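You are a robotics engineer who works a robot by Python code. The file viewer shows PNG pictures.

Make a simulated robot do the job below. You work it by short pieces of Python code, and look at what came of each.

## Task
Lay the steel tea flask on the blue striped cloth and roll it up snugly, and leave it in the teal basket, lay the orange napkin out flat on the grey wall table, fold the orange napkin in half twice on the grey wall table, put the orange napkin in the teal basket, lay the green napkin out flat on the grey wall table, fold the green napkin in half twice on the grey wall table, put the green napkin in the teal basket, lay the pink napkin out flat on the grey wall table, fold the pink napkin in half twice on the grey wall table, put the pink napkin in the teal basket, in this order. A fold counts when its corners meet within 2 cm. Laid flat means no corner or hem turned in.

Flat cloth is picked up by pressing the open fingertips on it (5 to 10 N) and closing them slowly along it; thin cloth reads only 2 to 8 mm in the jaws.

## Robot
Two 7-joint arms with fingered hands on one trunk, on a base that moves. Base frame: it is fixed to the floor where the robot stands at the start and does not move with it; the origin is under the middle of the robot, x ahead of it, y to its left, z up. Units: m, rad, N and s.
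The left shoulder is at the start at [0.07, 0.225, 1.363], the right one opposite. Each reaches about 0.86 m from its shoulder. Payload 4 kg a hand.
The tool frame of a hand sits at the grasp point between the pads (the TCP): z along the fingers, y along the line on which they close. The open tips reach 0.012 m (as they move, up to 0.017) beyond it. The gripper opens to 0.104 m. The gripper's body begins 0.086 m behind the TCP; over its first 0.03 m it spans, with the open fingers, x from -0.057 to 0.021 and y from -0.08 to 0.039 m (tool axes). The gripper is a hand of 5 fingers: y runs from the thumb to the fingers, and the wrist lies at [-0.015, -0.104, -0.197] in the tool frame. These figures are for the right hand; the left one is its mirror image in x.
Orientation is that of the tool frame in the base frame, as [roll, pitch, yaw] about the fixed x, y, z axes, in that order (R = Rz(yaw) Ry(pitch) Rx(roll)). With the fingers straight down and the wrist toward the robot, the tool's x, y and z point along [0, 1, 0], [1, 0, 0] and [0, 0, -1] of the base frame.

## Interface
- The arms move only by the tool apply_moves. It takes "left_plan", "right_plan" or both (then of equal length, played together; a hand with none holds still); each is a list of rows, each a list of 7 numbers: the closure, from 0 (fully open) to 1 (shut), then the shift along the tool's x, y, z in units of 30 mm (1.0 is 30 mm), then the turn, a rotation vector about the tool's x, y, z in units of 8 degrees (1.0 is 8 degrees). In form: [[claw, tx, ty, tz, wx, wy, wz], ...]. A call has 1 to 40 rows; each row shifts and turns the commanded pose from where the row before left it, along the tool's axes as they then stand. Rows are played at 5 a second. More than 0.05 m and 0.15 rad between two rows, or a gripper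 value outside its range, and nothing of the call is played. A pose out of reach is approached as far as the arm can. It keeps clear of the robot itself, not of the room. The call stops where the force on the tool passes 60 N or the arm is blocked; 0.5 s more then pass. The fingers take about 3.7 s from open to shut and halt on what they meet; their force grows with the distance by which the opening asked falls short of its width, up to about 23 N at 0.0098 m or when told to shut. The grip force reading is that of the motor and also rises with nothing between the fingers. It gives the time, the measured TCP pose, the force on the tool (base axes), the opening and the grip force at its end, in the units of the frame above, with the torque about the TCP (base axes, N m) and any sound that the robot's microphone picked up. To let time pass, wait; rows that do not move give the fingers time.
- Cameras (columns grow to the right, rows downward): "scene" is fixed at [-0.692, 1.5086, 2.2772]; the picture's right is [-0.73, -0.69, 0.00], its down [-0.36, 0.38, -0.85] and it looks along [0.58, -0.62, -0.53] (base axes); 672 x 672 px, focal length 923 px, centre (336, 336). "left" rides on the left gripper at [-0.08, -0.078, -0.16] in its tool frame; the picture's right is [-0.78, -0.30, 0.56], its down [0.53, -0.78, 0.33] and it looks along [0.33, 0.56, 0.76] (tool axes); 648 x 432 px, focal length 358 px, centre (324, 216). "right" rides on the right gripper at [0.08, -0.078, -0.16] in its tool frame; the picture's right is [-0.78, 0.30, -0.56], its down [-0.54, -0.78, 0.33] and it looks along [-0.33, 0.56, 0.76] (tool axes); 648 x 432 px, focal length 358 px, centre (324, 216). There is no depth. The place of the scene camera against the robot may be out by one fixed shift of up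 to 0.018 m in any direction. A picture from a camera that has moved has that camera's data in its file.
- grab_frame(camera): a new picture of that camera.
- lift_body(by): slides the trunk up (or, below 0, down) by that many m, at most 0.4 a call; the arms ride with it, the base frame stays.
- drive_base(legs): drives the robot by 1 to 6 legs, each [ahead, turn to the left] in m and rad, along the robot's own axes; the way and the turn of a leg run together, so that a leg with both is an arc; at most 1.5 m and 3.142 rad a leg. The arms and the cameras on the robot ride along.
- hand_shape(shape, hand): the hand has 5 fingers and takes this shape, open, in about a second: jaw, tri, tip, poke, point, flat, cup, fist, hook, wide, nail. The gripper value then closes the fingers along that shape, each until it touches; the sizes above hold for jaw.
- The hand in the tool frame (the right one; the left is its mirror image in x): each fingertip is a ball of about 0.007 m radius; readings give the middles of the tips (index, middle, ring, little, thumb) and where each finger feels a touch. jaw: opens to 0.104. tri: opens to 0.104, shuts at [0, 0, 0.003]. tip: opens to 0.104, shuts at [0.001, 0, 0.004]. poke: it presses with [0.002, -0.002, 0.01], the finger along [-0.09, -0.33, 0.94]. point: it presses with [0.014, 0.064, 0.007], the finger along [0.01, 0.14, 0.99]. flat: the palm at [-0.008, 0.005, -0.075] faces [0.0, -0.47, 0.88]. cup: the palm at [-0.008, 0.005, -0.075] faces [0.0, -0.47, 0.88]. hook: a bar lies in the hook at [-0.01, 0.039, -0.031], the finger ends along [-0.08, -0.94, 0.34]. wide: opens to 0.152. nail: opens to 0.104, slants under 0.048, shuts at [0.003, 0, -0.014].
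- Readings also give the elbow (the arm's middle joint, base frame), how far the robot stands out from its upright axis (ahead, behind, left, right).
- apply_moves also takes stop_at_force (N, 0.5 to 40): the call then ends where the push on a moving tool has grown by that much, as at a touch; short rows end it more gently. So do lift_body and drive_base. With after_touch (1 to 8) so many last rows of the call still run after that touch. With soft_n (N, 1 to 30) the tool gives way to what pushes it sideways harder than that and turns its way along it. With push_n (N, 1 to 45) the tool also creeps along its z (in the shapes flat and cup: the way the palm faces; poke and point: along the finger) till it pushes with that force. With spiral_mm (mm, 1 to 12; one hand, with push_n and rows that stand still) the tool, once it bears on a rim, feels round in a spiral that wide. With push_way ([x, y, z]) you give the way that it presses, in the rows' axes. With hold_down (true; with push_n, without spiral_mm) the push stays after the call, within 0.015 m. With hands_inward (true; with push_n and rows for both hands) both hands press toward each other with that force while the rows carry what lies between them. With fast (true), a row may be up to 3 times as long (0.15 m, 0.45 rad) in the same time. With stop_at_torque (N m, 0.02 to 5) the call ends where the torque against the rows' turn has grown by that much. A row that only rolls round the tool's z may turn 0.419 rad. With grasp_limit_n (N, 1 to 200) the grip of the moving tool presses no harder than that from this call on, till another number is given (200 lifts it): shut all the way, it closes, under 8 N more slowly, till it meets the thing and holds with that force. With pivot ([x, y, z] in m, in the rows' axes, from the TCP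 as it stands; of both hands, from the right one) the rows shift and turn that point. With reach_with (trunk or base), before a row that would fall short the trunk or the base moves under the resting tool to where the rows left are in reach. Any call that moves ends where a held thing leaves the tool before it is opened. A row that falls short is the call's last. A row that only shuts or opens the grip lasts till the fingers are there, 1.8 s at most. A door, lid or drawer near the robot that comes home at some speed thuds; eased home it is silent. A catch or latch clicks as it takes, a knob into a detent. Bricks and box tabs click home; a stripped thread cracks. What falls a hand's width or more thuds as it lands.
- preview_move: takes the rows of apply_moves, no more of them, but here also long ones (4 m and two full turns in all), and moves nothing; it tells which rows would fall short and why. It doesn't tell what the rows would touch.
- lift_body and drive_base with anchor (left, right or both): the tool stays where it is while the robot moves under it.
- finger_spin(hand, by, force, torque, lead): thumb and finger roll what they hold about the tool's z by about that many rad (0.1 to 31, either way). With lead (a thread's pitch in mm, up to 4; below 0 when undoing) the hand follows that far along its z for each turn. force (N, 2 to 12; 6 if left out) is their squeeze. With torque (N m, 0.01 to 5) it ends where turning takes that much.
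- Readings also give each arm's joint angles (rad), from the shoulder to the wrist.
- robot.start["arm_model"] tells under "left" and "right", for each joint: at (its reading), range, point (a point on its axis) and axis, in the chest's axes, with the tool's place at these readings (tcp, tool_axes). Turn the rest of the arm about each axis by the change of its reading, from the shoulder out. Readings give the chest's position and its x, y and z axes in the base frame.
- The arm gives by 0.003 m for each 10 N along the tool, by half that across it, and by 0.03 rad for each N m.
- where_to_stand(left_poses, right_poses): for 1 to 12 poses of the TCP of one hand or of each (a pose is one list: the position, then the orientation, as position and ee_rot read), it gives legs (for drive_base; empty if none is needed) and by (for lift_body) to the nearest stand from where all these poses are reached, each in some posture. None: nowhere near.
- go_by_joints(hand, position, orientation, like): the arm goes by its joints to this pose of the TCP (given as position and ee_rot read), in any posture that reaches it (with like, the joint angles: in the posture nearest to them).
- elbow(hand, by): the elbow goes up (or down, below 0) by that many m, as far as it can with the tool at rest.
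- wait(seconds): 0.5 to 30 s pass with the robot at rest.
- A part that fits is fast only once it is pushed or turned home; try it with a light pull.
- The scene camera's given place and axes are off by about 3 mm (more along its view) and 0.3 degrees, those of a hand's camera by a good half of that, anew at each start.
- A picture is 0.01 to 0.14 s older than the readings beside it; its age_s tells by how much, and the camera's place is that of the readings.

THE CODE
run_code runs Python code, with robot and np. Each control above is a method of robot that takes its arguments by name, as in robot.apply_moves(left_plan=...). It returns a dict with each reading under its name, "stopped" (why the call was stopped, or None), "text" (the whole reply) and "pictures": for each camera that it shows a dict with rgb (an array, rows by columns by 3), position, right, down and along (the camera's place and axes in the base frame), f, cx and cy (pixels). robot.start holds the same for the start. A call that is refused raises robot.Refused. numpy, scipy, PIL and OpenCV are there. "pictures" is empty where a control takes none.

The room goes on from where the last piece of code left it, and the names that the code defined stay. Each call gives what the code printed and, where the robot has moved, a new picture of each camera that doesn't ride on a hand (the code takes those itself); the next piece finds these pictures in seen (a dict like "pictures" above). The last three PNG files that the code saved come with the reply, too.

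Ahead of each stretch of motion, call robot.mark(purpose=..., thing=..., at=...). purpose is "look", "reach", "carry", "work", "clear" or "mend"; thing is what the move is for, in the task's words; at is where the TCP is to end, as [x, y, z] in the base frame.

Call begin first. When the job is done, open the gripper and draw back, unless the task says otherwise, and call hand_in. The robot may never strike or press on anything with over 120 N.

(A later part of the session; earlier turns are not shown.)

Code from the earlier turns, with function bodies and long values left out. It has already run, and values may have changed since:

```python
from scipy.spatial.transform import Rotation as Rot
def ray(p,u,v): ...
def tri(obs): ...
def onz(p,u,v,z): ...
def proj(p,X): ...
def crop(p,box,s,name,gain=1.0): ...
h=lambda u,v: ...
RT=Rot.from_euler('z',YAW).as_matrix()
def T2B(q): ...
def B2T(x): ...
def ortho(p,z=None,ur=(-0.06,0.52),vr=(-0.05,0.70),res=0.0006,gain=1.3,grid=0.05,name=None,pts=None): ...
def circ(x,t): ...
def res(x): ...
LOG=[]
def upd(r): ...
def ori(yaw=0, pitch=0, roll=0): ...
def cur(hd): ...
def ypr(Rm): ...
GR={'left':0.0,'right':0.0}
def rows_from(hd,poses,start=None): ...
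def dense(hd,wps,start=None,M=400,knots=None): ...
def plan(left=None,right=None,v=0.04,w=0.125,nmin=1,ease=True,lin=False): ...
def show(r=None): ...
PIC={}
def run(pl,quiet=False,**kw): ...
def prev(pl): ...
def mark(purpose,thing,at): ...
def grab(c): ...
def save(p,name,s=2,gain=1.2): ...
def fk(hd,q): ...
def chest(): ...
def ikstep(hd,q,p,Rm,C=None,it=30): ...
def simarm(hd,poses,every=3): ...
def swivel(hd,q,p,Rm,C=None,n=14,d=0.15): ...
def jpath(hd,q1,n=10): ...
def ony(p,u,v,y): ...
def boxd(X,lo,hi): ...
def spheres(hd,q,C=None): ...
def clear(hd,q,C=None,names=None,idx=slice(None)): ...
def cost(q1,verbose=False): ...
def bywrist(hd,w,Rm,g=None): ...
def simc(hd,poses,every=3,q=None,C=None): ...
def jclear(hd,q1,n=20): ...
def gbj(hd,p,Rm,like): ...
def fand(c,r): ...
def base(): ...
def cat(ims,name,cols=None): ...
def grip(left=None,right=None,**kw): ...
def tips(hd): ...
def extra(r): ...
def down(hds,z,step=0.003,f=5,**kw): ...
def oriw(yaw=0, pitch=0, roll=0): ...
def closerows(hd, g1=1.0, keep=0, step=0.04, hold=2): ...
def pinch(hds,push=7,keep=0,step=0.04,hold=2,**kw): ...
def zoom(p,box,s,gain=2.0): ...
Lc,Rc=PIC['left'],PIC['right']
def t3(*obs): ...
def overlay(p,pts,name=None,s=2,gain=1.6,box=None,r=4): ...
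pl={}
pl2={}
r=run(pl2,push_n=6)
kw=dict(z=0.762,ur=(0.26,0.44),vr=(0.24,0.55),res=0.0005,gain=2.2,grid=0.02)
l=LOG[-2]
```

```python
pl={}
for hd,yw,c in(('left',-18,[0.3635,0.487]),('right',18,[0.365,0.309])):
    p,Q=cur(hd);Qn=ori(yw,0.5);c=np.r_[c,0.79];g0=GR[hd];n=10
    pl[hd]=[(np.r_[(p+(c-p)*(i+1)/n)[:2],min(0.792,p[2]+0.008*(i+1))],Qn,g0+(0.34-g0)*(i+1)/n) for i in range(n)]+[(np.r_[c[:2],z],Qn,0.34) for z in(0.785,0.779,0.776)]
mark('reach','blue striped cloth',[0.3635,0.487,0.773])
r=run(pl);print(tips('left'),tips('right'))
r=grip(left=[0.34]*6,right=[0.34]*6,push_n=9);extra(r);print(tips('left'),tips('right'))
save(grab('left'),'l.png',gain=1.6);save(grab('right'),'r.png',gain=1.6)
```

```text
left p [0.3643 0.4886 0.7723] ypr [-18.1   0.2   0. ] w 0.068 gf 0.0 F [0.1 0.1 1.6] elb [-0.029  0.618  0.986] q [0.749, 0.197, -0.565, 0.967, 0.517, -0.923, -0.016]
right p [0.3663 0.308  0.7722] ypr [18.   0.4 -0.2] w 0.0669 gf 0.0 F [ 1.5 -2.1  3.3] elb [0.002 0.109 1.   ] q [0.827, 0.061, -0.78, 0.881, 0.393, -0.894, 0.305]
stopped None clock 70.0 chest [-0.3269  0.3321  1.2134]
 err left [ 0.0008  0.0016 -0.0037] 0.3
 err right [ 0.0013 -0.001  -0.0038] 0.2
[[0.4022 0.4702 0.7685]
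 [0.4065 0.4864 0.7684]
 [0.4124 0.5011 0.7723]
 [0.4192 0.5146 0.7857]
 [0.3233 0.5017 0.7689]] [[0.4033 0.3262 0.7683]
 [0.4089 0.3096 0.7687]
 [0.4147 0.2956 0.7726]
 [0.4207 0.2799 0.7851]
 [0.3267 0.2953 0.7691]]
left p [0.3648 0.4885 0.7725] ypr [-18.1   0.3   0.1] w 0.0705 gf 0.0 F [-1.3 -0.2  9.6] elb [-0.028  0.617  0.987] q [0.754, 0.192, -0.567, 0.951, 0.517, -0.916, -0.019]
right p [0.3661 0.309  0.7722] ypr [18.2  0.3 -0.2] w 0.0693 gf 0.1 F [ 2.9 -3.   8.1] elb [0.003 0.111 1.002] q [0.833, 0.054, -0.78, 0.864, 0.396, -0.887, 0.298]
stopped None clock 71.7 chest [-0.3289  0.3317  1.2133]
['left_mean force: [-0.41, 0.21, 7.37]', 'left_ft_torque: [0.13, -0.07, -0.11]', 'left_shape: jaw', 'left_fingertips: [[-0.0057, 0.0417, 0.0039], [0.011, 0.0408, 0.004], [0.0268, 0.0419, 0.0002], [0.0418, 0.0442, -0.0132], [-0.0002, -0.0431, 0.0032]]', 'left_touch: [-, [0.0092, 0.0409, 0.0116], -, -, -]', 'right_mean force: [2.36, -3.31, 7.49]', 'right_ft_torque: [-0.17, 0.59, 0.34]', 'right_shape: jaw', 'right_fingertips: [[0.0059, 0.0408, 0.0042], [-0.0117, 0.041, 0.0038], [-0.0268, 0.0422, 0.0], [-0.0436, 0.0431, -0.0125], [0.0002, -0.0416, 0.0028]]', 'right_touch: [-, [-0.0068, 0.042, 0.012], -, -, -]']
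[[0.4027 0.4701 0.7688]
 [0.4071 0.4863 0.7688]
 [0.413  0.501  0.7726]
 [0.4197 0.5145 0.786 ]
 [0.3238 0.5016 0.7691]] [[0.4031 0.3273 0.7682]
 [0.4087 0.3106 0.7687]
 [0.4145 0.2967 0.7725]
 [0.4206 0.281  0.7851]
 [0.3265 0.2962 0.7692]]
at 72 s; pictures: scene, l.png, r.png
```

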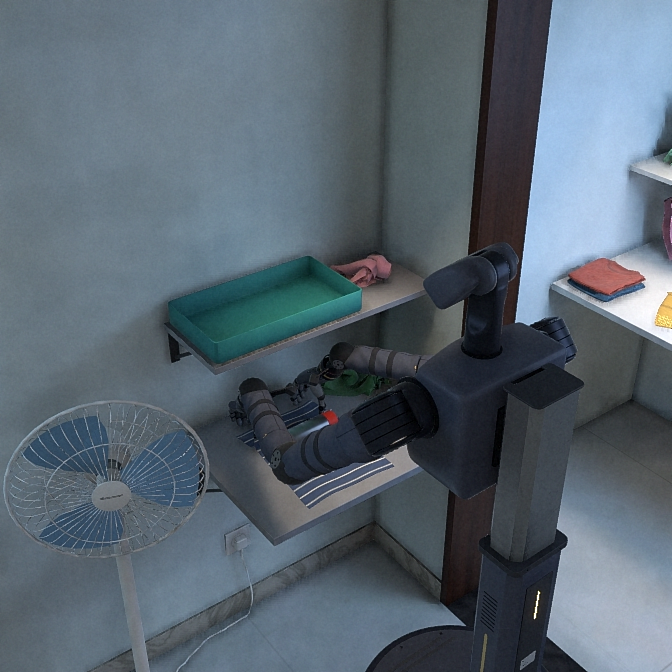

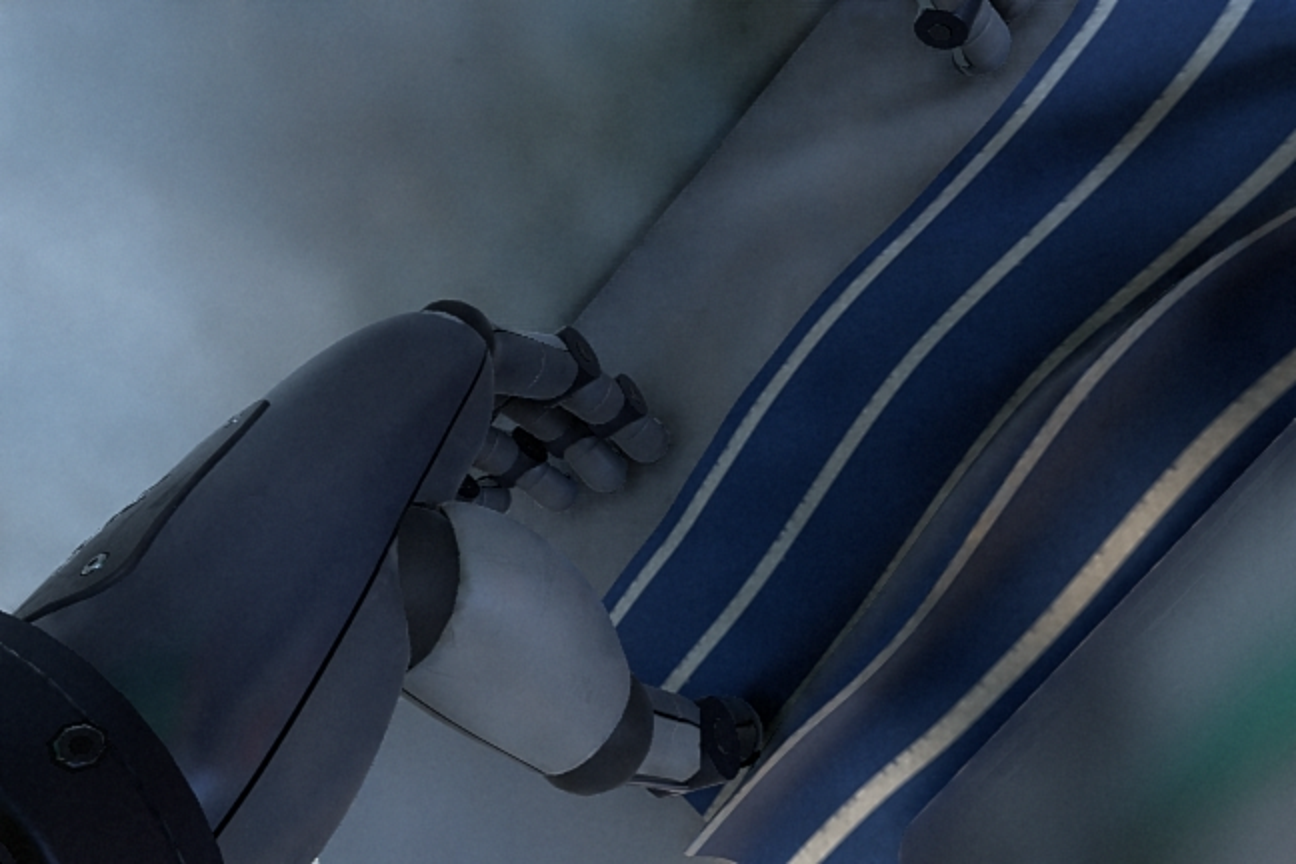

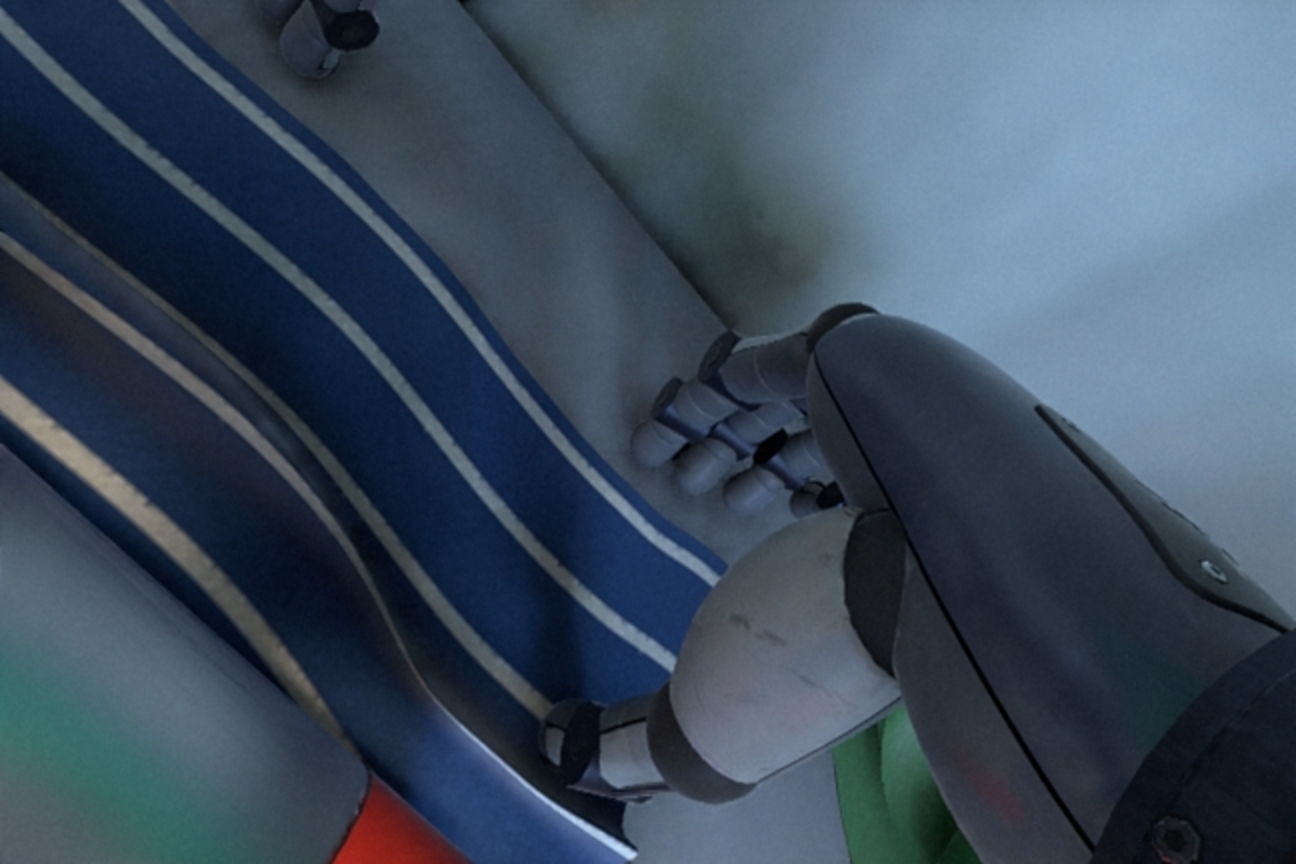

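```python
mark('work','blue striped cloth',[0.398,0.478,0.773])
rows=[[0.34+0.04*(i+1),0,0.00208/0.03,0,0.07/8,0,0] for i in range(9)]
# tool +x rotation: which way does it pitch?
print(ypr(ori(0,0)@Rot.from_euler('x',1,degrees=True).as_matrix()))
sg=np.sign(ypr(ori(0,0)@Rot.from_euler('x',1,degrees=True).as_matrix())[1])
rows=[[0.34+0.04*(i+1),0,0.00208/0.03,0,sg*0.07/8,0,0] for i in range(9)]
r=upd(robot.apply_moves(left_plan=rows,right_plan=rows,push_n=9));GR.update(left=0.70,right=0.70);show();extra(r);print(tips('left'),tips('right'))
save(grab('left'),'l.png',gain=1.6);save(grab('right'),'r.png',gain=1.6)
```

```text
[-0. -1.  0.]
left p [0.384  0.4814 0.7701] ypr [-18.1   1.5  -0.1] w 0.0209 gf 5.0 F [-0.5 -0.5  7.4] elb [-0.014  0.603  0.999] q [0.808, 0.147, -0.564, 0.824, 0.534, -0.845, -0.063]
right p [0.3842 0.3146 0.7689] ypr [18.   0.9 -0.2] w 0.0279 gf 13.1 F [-0.5 -1.2  5.1] elb [0.013 0.13  1.017] q [0.89, -0.003, -0.773, 0.707, 0.415, -0.81, 0.257]
stopped None clock 74.1 chest [-0.3279  0.3319  1.2132]
['left_ft_torque: [-0.3, -0.45, -0.06]', 'left_shape: jaw', 'left_fingertips: [[-0.005, 0.0125, 0.0015], [0.0106, 0.0158, 0.0024], [0.0278, 0.0164, 0.001], [0.0433, 0.0171, -0.0119], [-0.0008, -0.0052, -0.0019]]', 'left_touch: [[-0.0088, 0.0119, 0.0096], [0.0068, 0.0144, 0.0099], -, -, -]', 'right_ft_torque: [0.0, 0.18, 0.13]', 'right_shape: jaw', 'right_fingertips: [[0.0045, 0.0114, 0.0014], [-0.011, 0.0157, 0.0016], [-0.0276, 0.0194, 0.0], [-0.0421, 0.0216, -0.011], [0.001, -0.0048, -0.0031]]', 'right_touch: [[0.0093, 0.0092, 0.0089], [-0.0064, 0.0136, 0.0094], -, -, -]']
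[[0.3944 0.4727 0.7689]
 [0.4024 0.4865 0.7681]
 [0.4082 0.5027 0.7695]
 [0.4134 0.5173 0.7824]
 [0.3788 0.4822 0.7719]] [[0.3936 0.3224 0.7677]
 [0.4025 0.309  0.7676]
 [0.4112 0.2944 0.7693]
 [0.4176 0.2812 0.7804]
 [0.3792 0.3141 0.7719]]
at 75 s; pictures: scene, l.png, r.png
```

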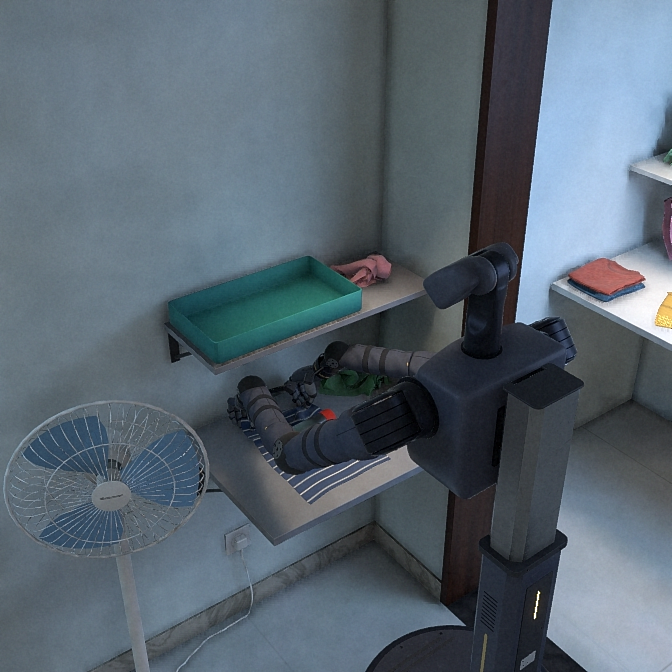

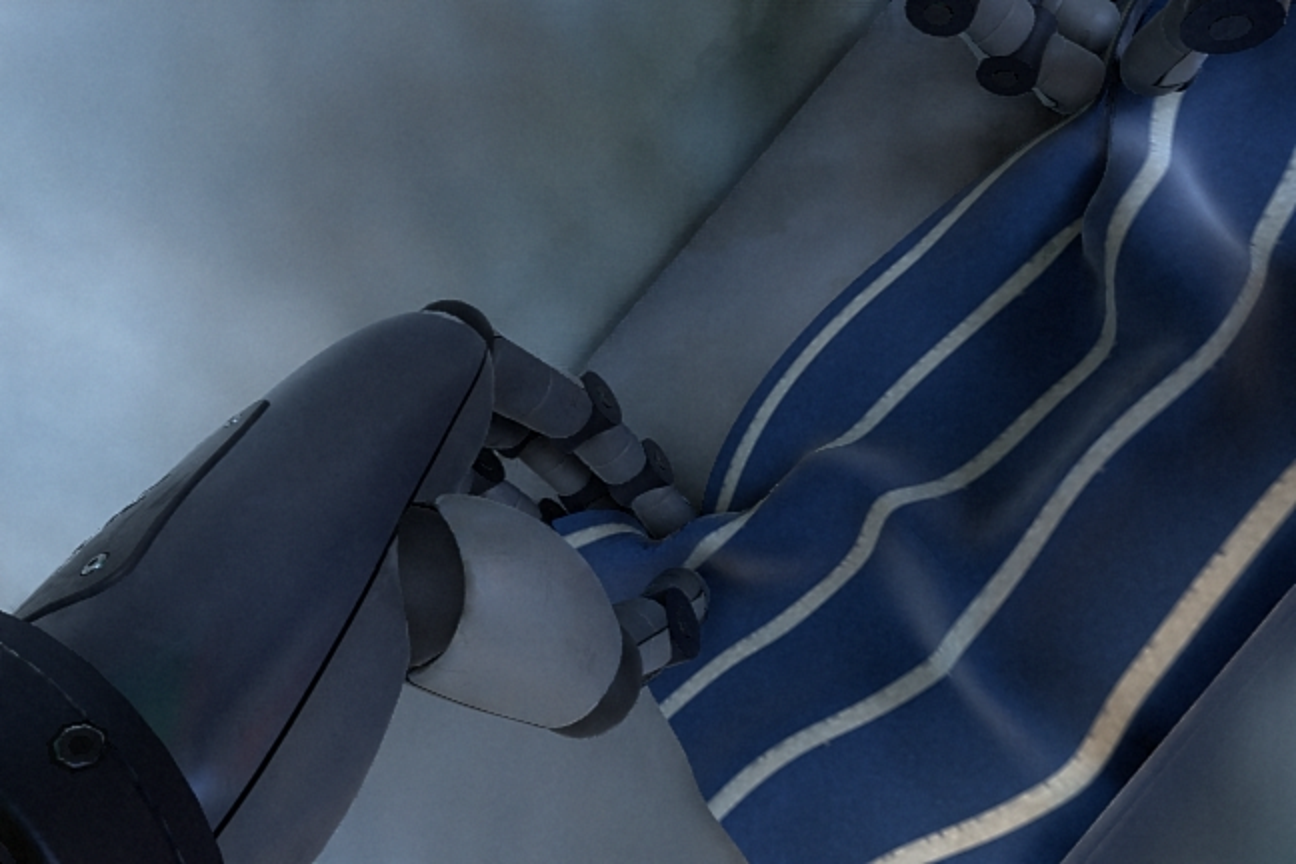

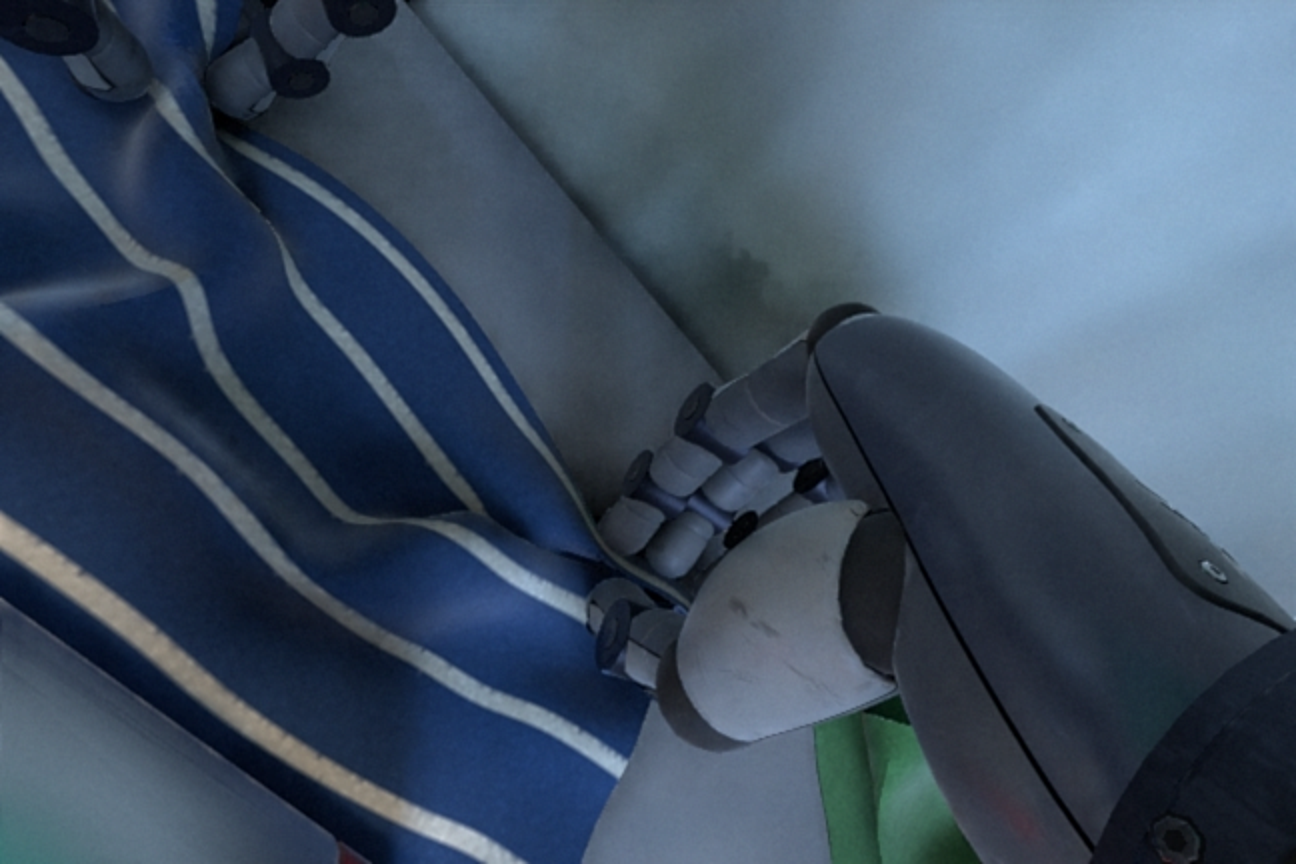

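```python
r=grip(left=[0.8,0.9,1,1],right=[0.8,0.9,1,1]);extra(r)
pl={}
for hd,yw in(('left',-18),('right',18)):
    p,Q=cur(hd)
    pl[hd]=[(p+[-0.002,0,0.008],oriw(yw,1),1),(p+[-0.008,0,0.02],oriw(yw,3),1),(p+[-0.018,0,0.034],oriw(yw,6),1),(p+[-0.03,0,0.047],oriw(yw,10),1)]
mark('work','blue striped cloth',[0.23,0.48,0.81])
r=run(pl);extra(r)
save(grab('left'),'l.png',gain=1.6);save(grab('right'),'r.png',gain=1.6)
```

```text
left p [0.3825 0.4824 0.7713] ypr [-18.1   1.5  -0.1] w 0.0059 gf 23.4 F [-0.7  1.1  8.9] elb [-0.015  0.604  0.999] q [0.806, 0.148, -0.564, 0.827, 0.536, -0.848, -0.063]
right p [0.3838 0.3155 0.7714] ypr [18.2  1.5 -0.2] w 0.008 gf 23.0 F [ 0.4 -1.7  8.2] elb [0.013 0.129 1.016] q [0.887, 0.0, -0.771, 0.717, 0.412, -0.805, 0.26]
stopped None clock 76.9 chest [-0.3295  0.3319  1.2134]
['left_mean force: [-0.68, 0.39, 8.67]', 'left_ft_torque: [-0.21, -0.3, -0.15]', 'left_shape: jaw', 'left_fingertips: [[-0.0061, 0.0083, 0.0028], [0.0111, 0.005, 0.0001], [0.0272, 0.0061, 0.0008], [0.0421, 0.0081, -0.012], [0.0005, -0.0023, 0.0003]]', 'left_touch: [[-0.0103, 0.0095, 0.011], -, -, -, -]', 'right_mean force: [0.54, -1.15, 7.74]', 'right_ft_torque: [0.06, 0.43, 0.37]', 'right_shape: jaw', 'right_fingertips: [[0.0056, 0.0113, 0.004], [-0.0108, 0.0105, 0.0028], [-0.0261, 0.0079, -0.0005], [-0.0431, 0.0089, -0.0118], [0.001, -0.0032, 0.0003]]', 'right_touch: [[0.0089, 0.0113, 0.0109], -, -, -, -]']
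left p [0.3529 0.4828 0.8104] ypr [-17.5   8.9   3.3] w 0.0004 gf 22.5 F [ 0.4 -0.  -0.9] elb [-0.062  0.64   0.963] q [0.627, 0.265, -0.557, 1.276, 0.379, -0.922, 0.112]
right p [0.3551 0.3144 0.8123] ypr [17.4  9.  -3. ] w 0.004 gf 23.1 F [ 0.3 -0.9  0.9] elb [-0.02   0.083  0.978] q [0.73, 0.138, -0.789, 1.196, 0.206, -0.944, 0.456]
stopped None clock 78.7 chest [-0.3258  0.3322  1.2133]
 err left [ 0.0004  0.0004 -0.0079] 0.7
 err right [ 0.0013 -0.0011 -0.0061] 0.6
['left_ft_torque: [-0.12, -0.26, -0.24]', 'left_shape: jaw', 'left_fingertips: [[-0.0023, 0.0114, 0.0045], [0.011, 0.0053, 0.0031], [0.0267, 0.0026, 0.0007], [0.0415, 0.0045, -0.0119], [0.0018, 0.0004, 0.0001]]', 'right_ft_torque: [-0.19, 0.25, 0.24]', 'right_shape: jaw', 'right_fingertips: [[0.0039, 0.0101, 0.0049], [-0.0113, 0.0086, 0.0022], [-0.0275, 0.0035, -0.0011], [-0.0433, 0.0067, -0.0123], [0.0, -0.0039, 0.0001]]']
at 79 s; pictures: scene, l.png, r.png
```

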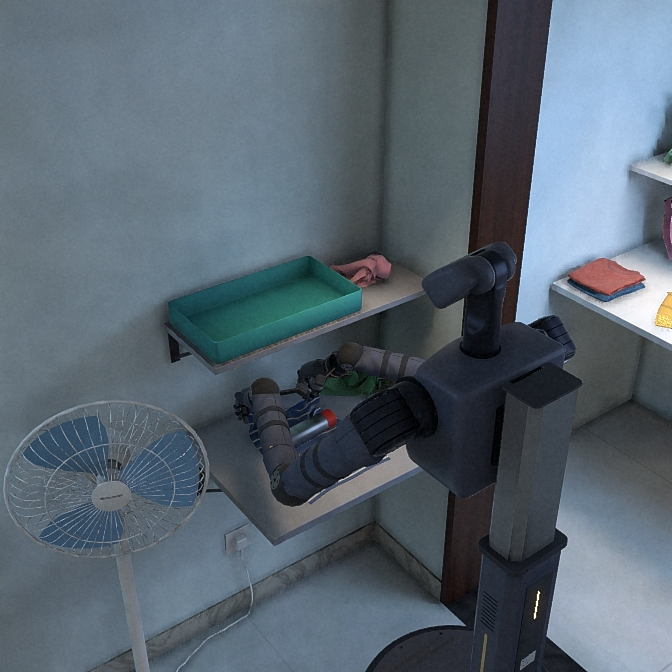

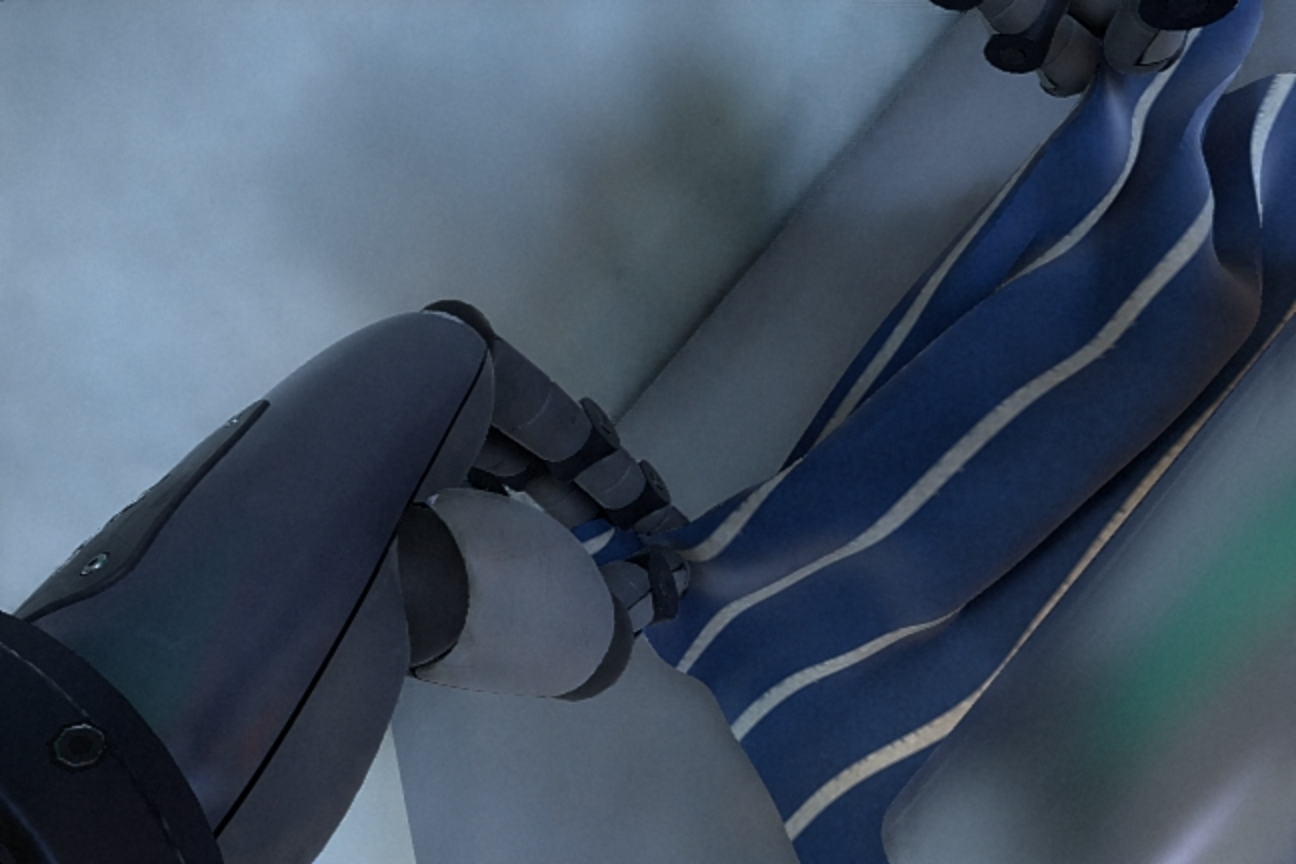

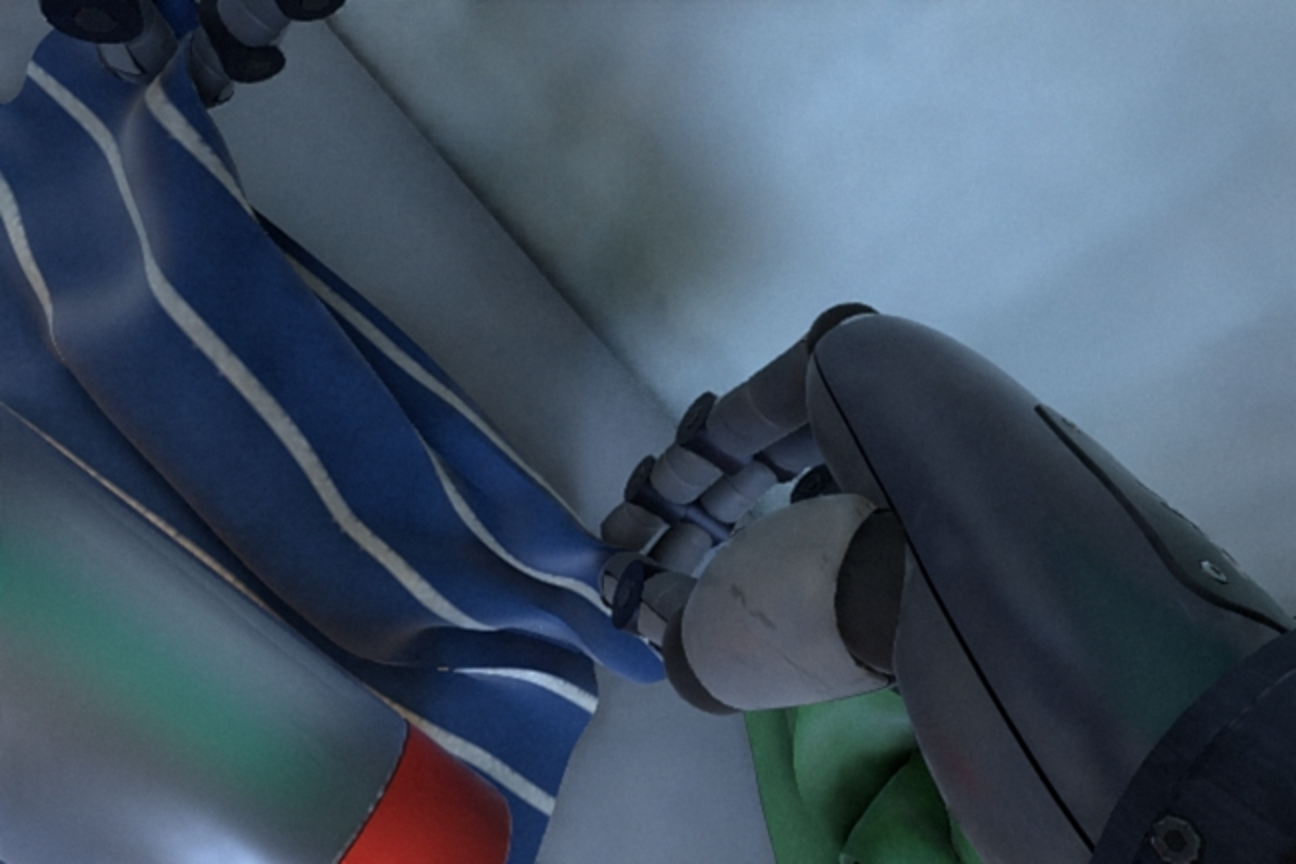

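```python
def cyl_u(p,px,side,zc=0.786,r=0.025):
    o,d=ray(p,*px);o=B2T(o);d=d@RT
    a=np.array([d[0],d[2]]);a/=np.linalg.norm(a);n=np.array([-a[1],a[0]]);n*=np.sign(n[0])
    u=o[0]+(-side*r-n[1]*(zc-o[2]))/n[0]
    t=((np.array([u,zc])-o[[0,2]])@a)/np.linalg.norm(d[[0,2]]);return round(u,4),round((o+t*d)[1],3)
for px in[(915,770),(1100,552),(1290,335)]:print(cyl_u(PIC['left'],h(*px),1))
for px in[(5,412),(200,563),(400,720)]:print(cyl_u(PIC['right'],h(*px),1))
print(B2T(onz(PIC['left'],*h(883,830),0.80)),B2T(onz(PIC['right'],*h(510,820),0.80)))
crop(grab('scene'),(220,370,400,520),6,'s.png',1.6)
```

```text
(np.float64(0.2569), np.float64(0.469))
(np.float64(0.262), np.float64(0.412))
(np.float64(0.266), np.float64(0.359))
(np.float64(0.2584), np.float64(0.427))
(np.float64(0.263), np.float64(0.384))
(np.float64(0.2681), np.float64(0.333))
[0.2749 0.4801 0.8   ] [0.2906 0.3014 0.8   ]
at 79 s; pictures: s.png
```

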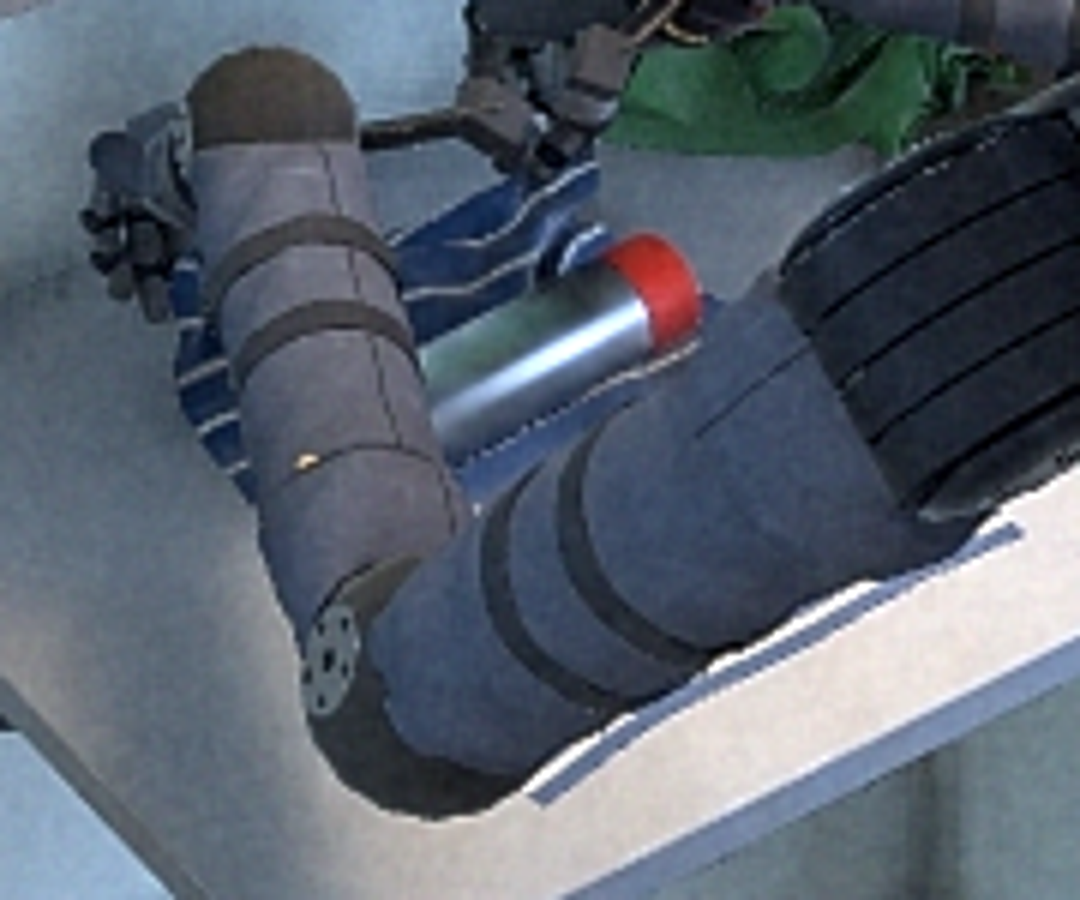

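```python
path=[(0.32,0.84,15),(0.275,0.855,22),(0.235,0.845,30),(0.208,0.817,35),(0.204,0.798,35)]
pl=plan(left=[([u,0.483,z],oriw(-18,p)) for u,z,p in path],right=[([u,0.312,z],oriw(18,p)) for u,z,p in path],v=0.018,w=0.08)
simc('left',pl['left'],4);simc('right',pl['right'],4)
if prev(pl):
    r=run(pl);extra(r)
    save(grab('left'),'l.png',gain=1.4);save(grab('right'),'r.png',gain=1.4)
```

```text
0 tcp [0.347 0.483 0.817] elb [-0.069  0.642  0.963] [ 0.62  0.27 -0.55  1.3   0.38 -0.92  0.12] 0.0 {'back': 0.038, 'shelf': 0.045, 'basket': 0.068, 'table': 0.035}
4 tcp [0.289 0.483 0.853] elb [-0.134  0.672  0.933] [ 0.4   0.37 -0.51  1.7   0.22 -0.93  0.24] 0.0 {'shelf': 0.071, 'table': 0.062}
8 tcp [0.222 0.483 0.837] elb [-0.232  0.676  0.906] [ 0.07  0.39 -0.45  1.91 -0.1  -0.67  0.34] 0.0 {'table': 0.034}
11 tcp [0.204 0.483 0.798] elb [-0.269  0.659  0.898] [-0.06  0.33 -0.41  1.85 -0.24 -0.48  0.37] 0.0 {'table': -0.007}
left min clear {'wall': 0.435, 'back': 0.038, 'shelf': 0.04, 'basket': 0.064, 'table': -0.007, 'fan': 0.101}
0 tcp [0.349 0.314 0.819] elb [-0.028  0.081  0.977] [ 0.72  0.14 -0.79  1.22  0.19 -0.95  0.46] 0.0 {'back': 0.037, 'shelf': 0.044, 'basket': 0.067, 'table': 0.036}
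4 tcp [0.288 0.312 0.853] elb [-0.076  0.044  0.944] [ 0.54  0.25 -0.81  1.63 -0.03 -1.03  0.59] 0.0 {'shelf': 0.071, 'table': 0.062}
8 tcp [0.222 0.312 0.837] elb [-0.154  0.025  0.91 ] [ 0.28  0.31 -0.85  1.83 -0.46 -0.92  0.78] 0.0 {'table': 0.034}
11 tcp [0.204 0.312 0.798] elb [-0.187  0.028  0.9  ] [ 0.17  0.3  -0.85  1.76 -0.68 -0.8   0.91] 0.0 {'table': -0.007}
right min clear {'wall': 0.114, 'back': 0.037, 'shelf': 0.039, 'basket': 0.064, 'table': -0.007, 'fan': 0.378}
12 rows: ['every row is in reach']
left p [0.2046 0.4828 0.7991] ypr [-15.   33.6  10.3] w 0.0 gf 16.7 F [ 0.1 -1.  -1.3] elb [-0.268  0.658  0.898] q [-0.07, 0.33, -0.405, 1.866, -0.239, -0.487, 0.354]
right p [0.2039 0.3117 0.7987] ypr [ 14.9  33.4 -10.5] w 0.0038 gf 22.9 F [ 1.6 -2.3  1.6] elb [-0.183  0.026  0.901] q [0.169, 0.307, -0.862, 1.78, -0.684, -0.817, 0.915]
stopped None clock 82.3 chest [-0.3267  0.3321  1.2128]
 err left [ 0.0006 -0.0002  0.0011] 0.1
 err right [-0.0001 -0.0003  0.0007] 0.4
['left_ft_torque: [-0.12, -0.43, -0.11]', 'left_shape: jaw', 'left_fingertips: [[-0.0068, 0.0111, 0.0045], [0.011, 0.0053, 0.0031], [0.0271, 0.0013, 0.0009], [0.0417, 0.003, -0.0121], [-0.0006, -0.0001, 0.0014]]', 'right_ft_torque: [-0.08, 0.78, 0.7]', 'right_shape: jaw', 'right_fingertips: [[0.0043, 0.0125, 0.0046], [-0.0113, 0.0086, 0.0022], [-0.0275, 0.0035, -0.0011], [-0.0433, 0.0067, -0.0123], [-0.0001, -0.0024, -0.0002]]']
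at 82 s; pictures: scene, l.png, r.png
```

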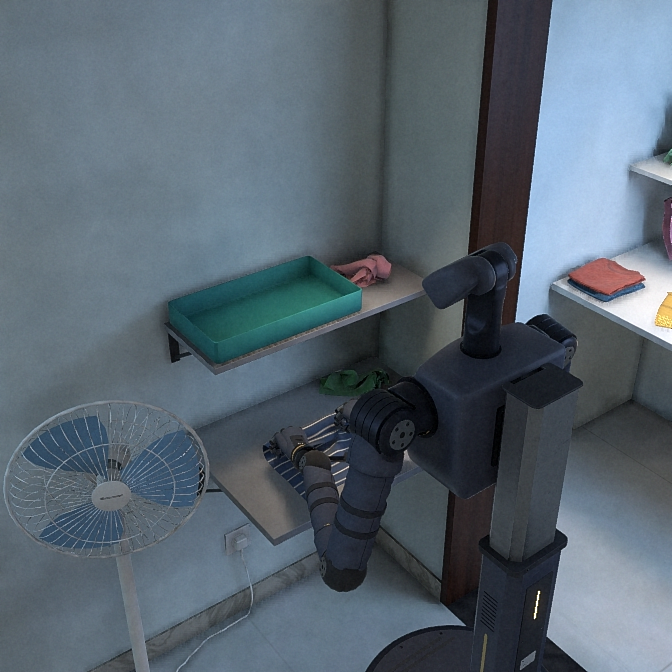

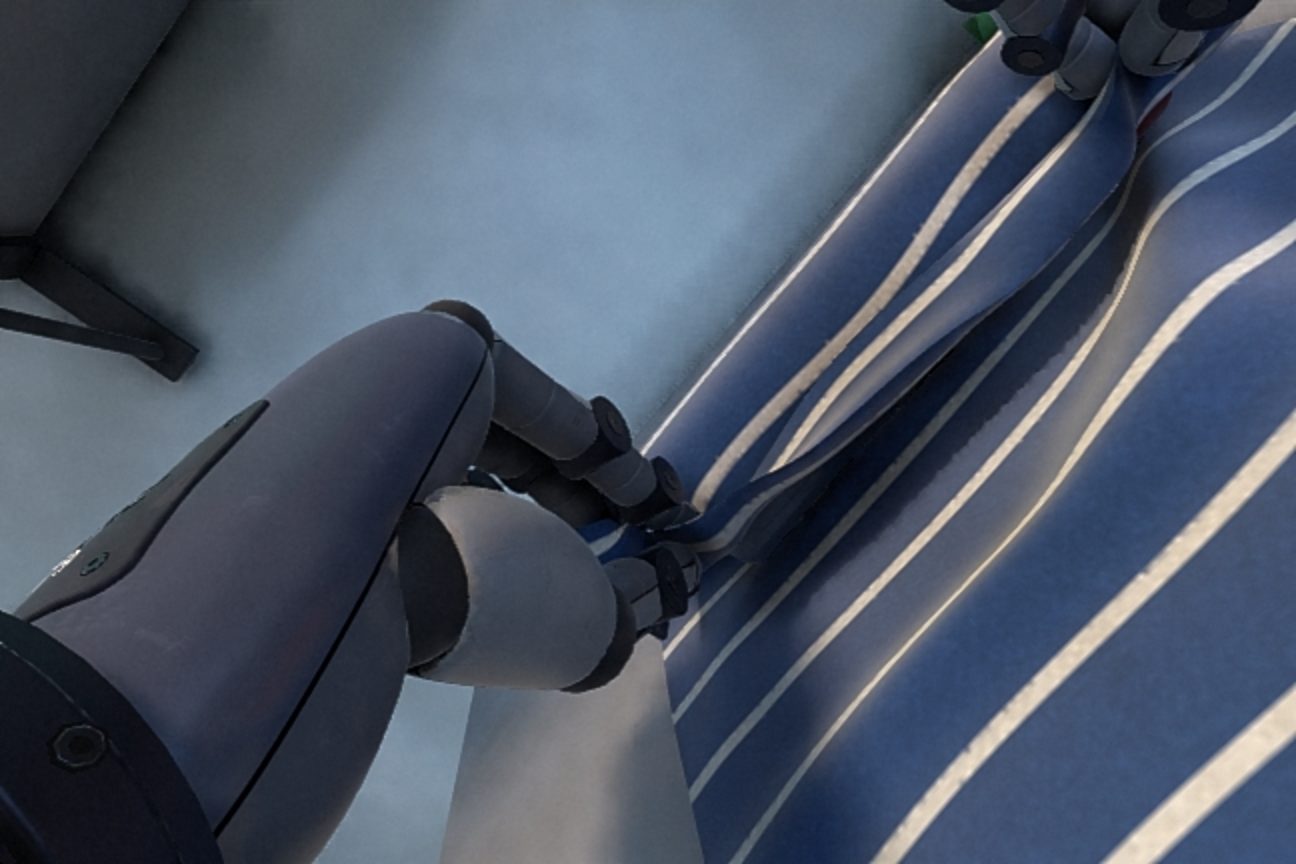

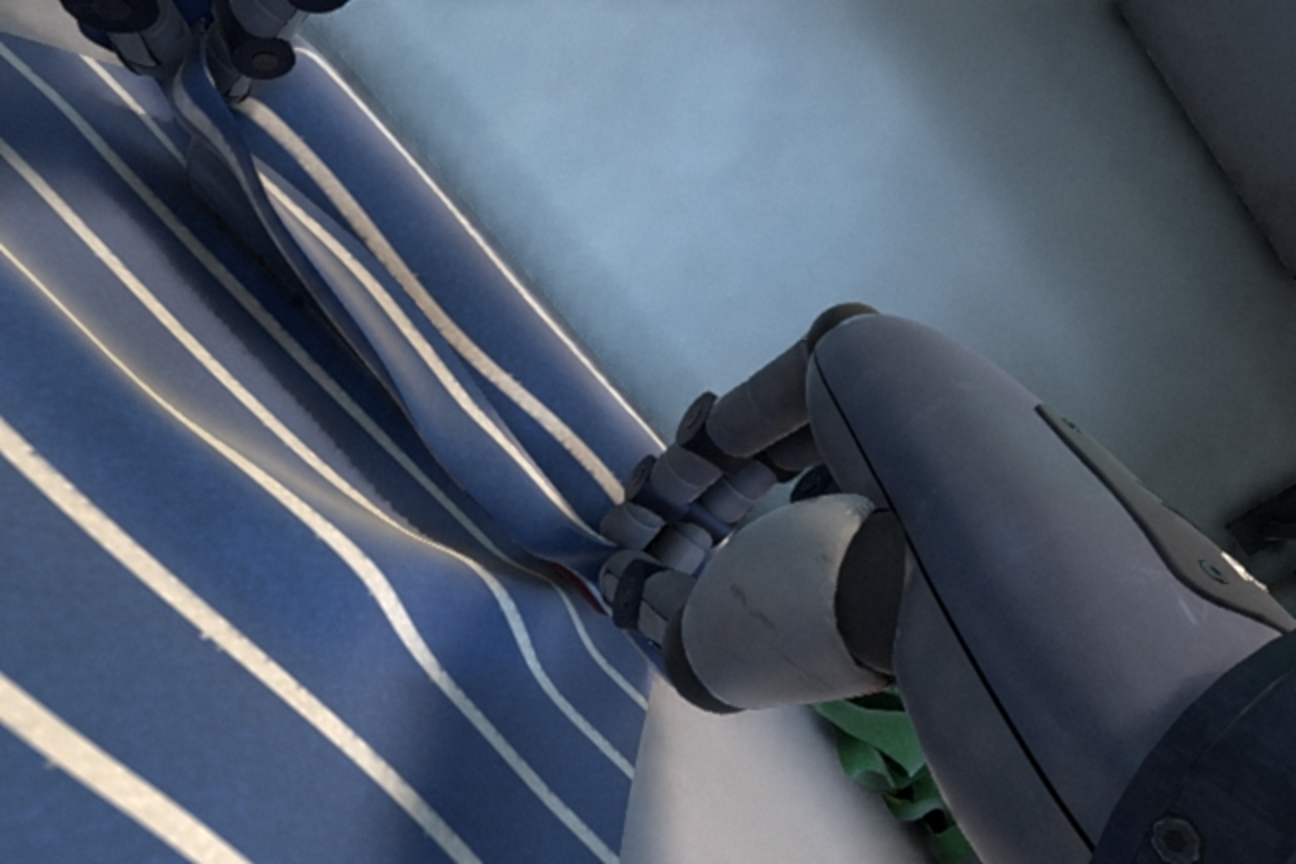

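```python
pl={}
for hd in('left','right'):
    p,Q=cur(hd);y=Q[:,1]
    pl[hd]=[(p-y*0.0026*(i+1)+[0,0,0.0015*(i+1)],Q,1-0.05*(i+1)) for i in range(5)]
mark('clear','blue striped cloth',[0.17,0.48,0.85])
r=run(pl,quiet=True)
pL,QL=cur('left');pR,QR=cur('right')
pl=plan(left=[(pL+[-0.025,0,0.025],QL,0.7),([0.17,0.46,0.87],ori(-10,30),0.5),([0.20,0.42,0.88],ori(0,28),0.3)],
 right=[(pR+[-0.025,0,0.025],QR,0.7),([0.15,0.24,0.89],ori(30,22),0.6),([0.15,0.17,0.95],ori(45,10),0.5)],v=0.035)
simc('left',pl['left'],0);simc('right',pl['right'],4)
if prev(pl):
    r=run(pl)
    save(grab('left'),'l.png',gain=1.4);save(grab('right'),'r.png',gain=1.4)
```

```text
left min clear {'wall': 0.348, 'back': 0.198, 'shelf': 0.104, 'basket': 0.128, 'table': 0.005, 'fan': 0.178}
0 tcp [0.182 0.307 0.809] elb [-0.199  0.017  0.9  ] [ 0.14  0.33 -0.86  1.85 -0.67 -0.85  0.89] 0.0 {'table': 0.005}
4 tcp [0.15  0.233 0.896] elb [-0.158 -0.121  0.997] [ 0.35  0.82 -0.79  2.22  0.32 -0.88  0.62] 0.0001 {}
7 tcp [0.15 0.17 0.95] elb [-0.135 -0.174  1.092] [ 0.69  1.09 -0.84  2.16  1.08 -0.89  0.19] 0.0 {'wall': 0.041, 'shelf': 0.049}
right min clear {'wall': 0.041, 'back': 0.22, 'shelf': 0.049, 'basket': 0.083, 'table': 0.005, 'fan': 0.385}
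8 rows: ['every row is in reach']
left p [0.1997 0.4194 0.8801] ypr [-0.  28.   0.3] w 0.0732 gf 0.1 F [ 0.5 -0.1 -2.4] elb [-0.228  0.586  0.886] q [0.052, 0.11, -0.534, 2.046, -0.463, -1.051, 0.586]
right p [0.1503 0.1692 0.9501] ypr [45.1 10.3 -0.1] w 0.0503 gf 0.0 F [ 0.5 -3.4  1.5] elb [-0.134 -0.177  1.095] q [0.667, 1.107, -0.829, 2.189, 1.068, -0.878, 0.195]
stopped None clock 86.1 chest [-0.3265  0.3319  1.2132]
 err left [-0.0003 -0.0006  0.0001] 0.3
 err right [ 0.0003 -0.0008  0.0001] 0.3
at 86 s; pictures: scene, l.png, r.png
```

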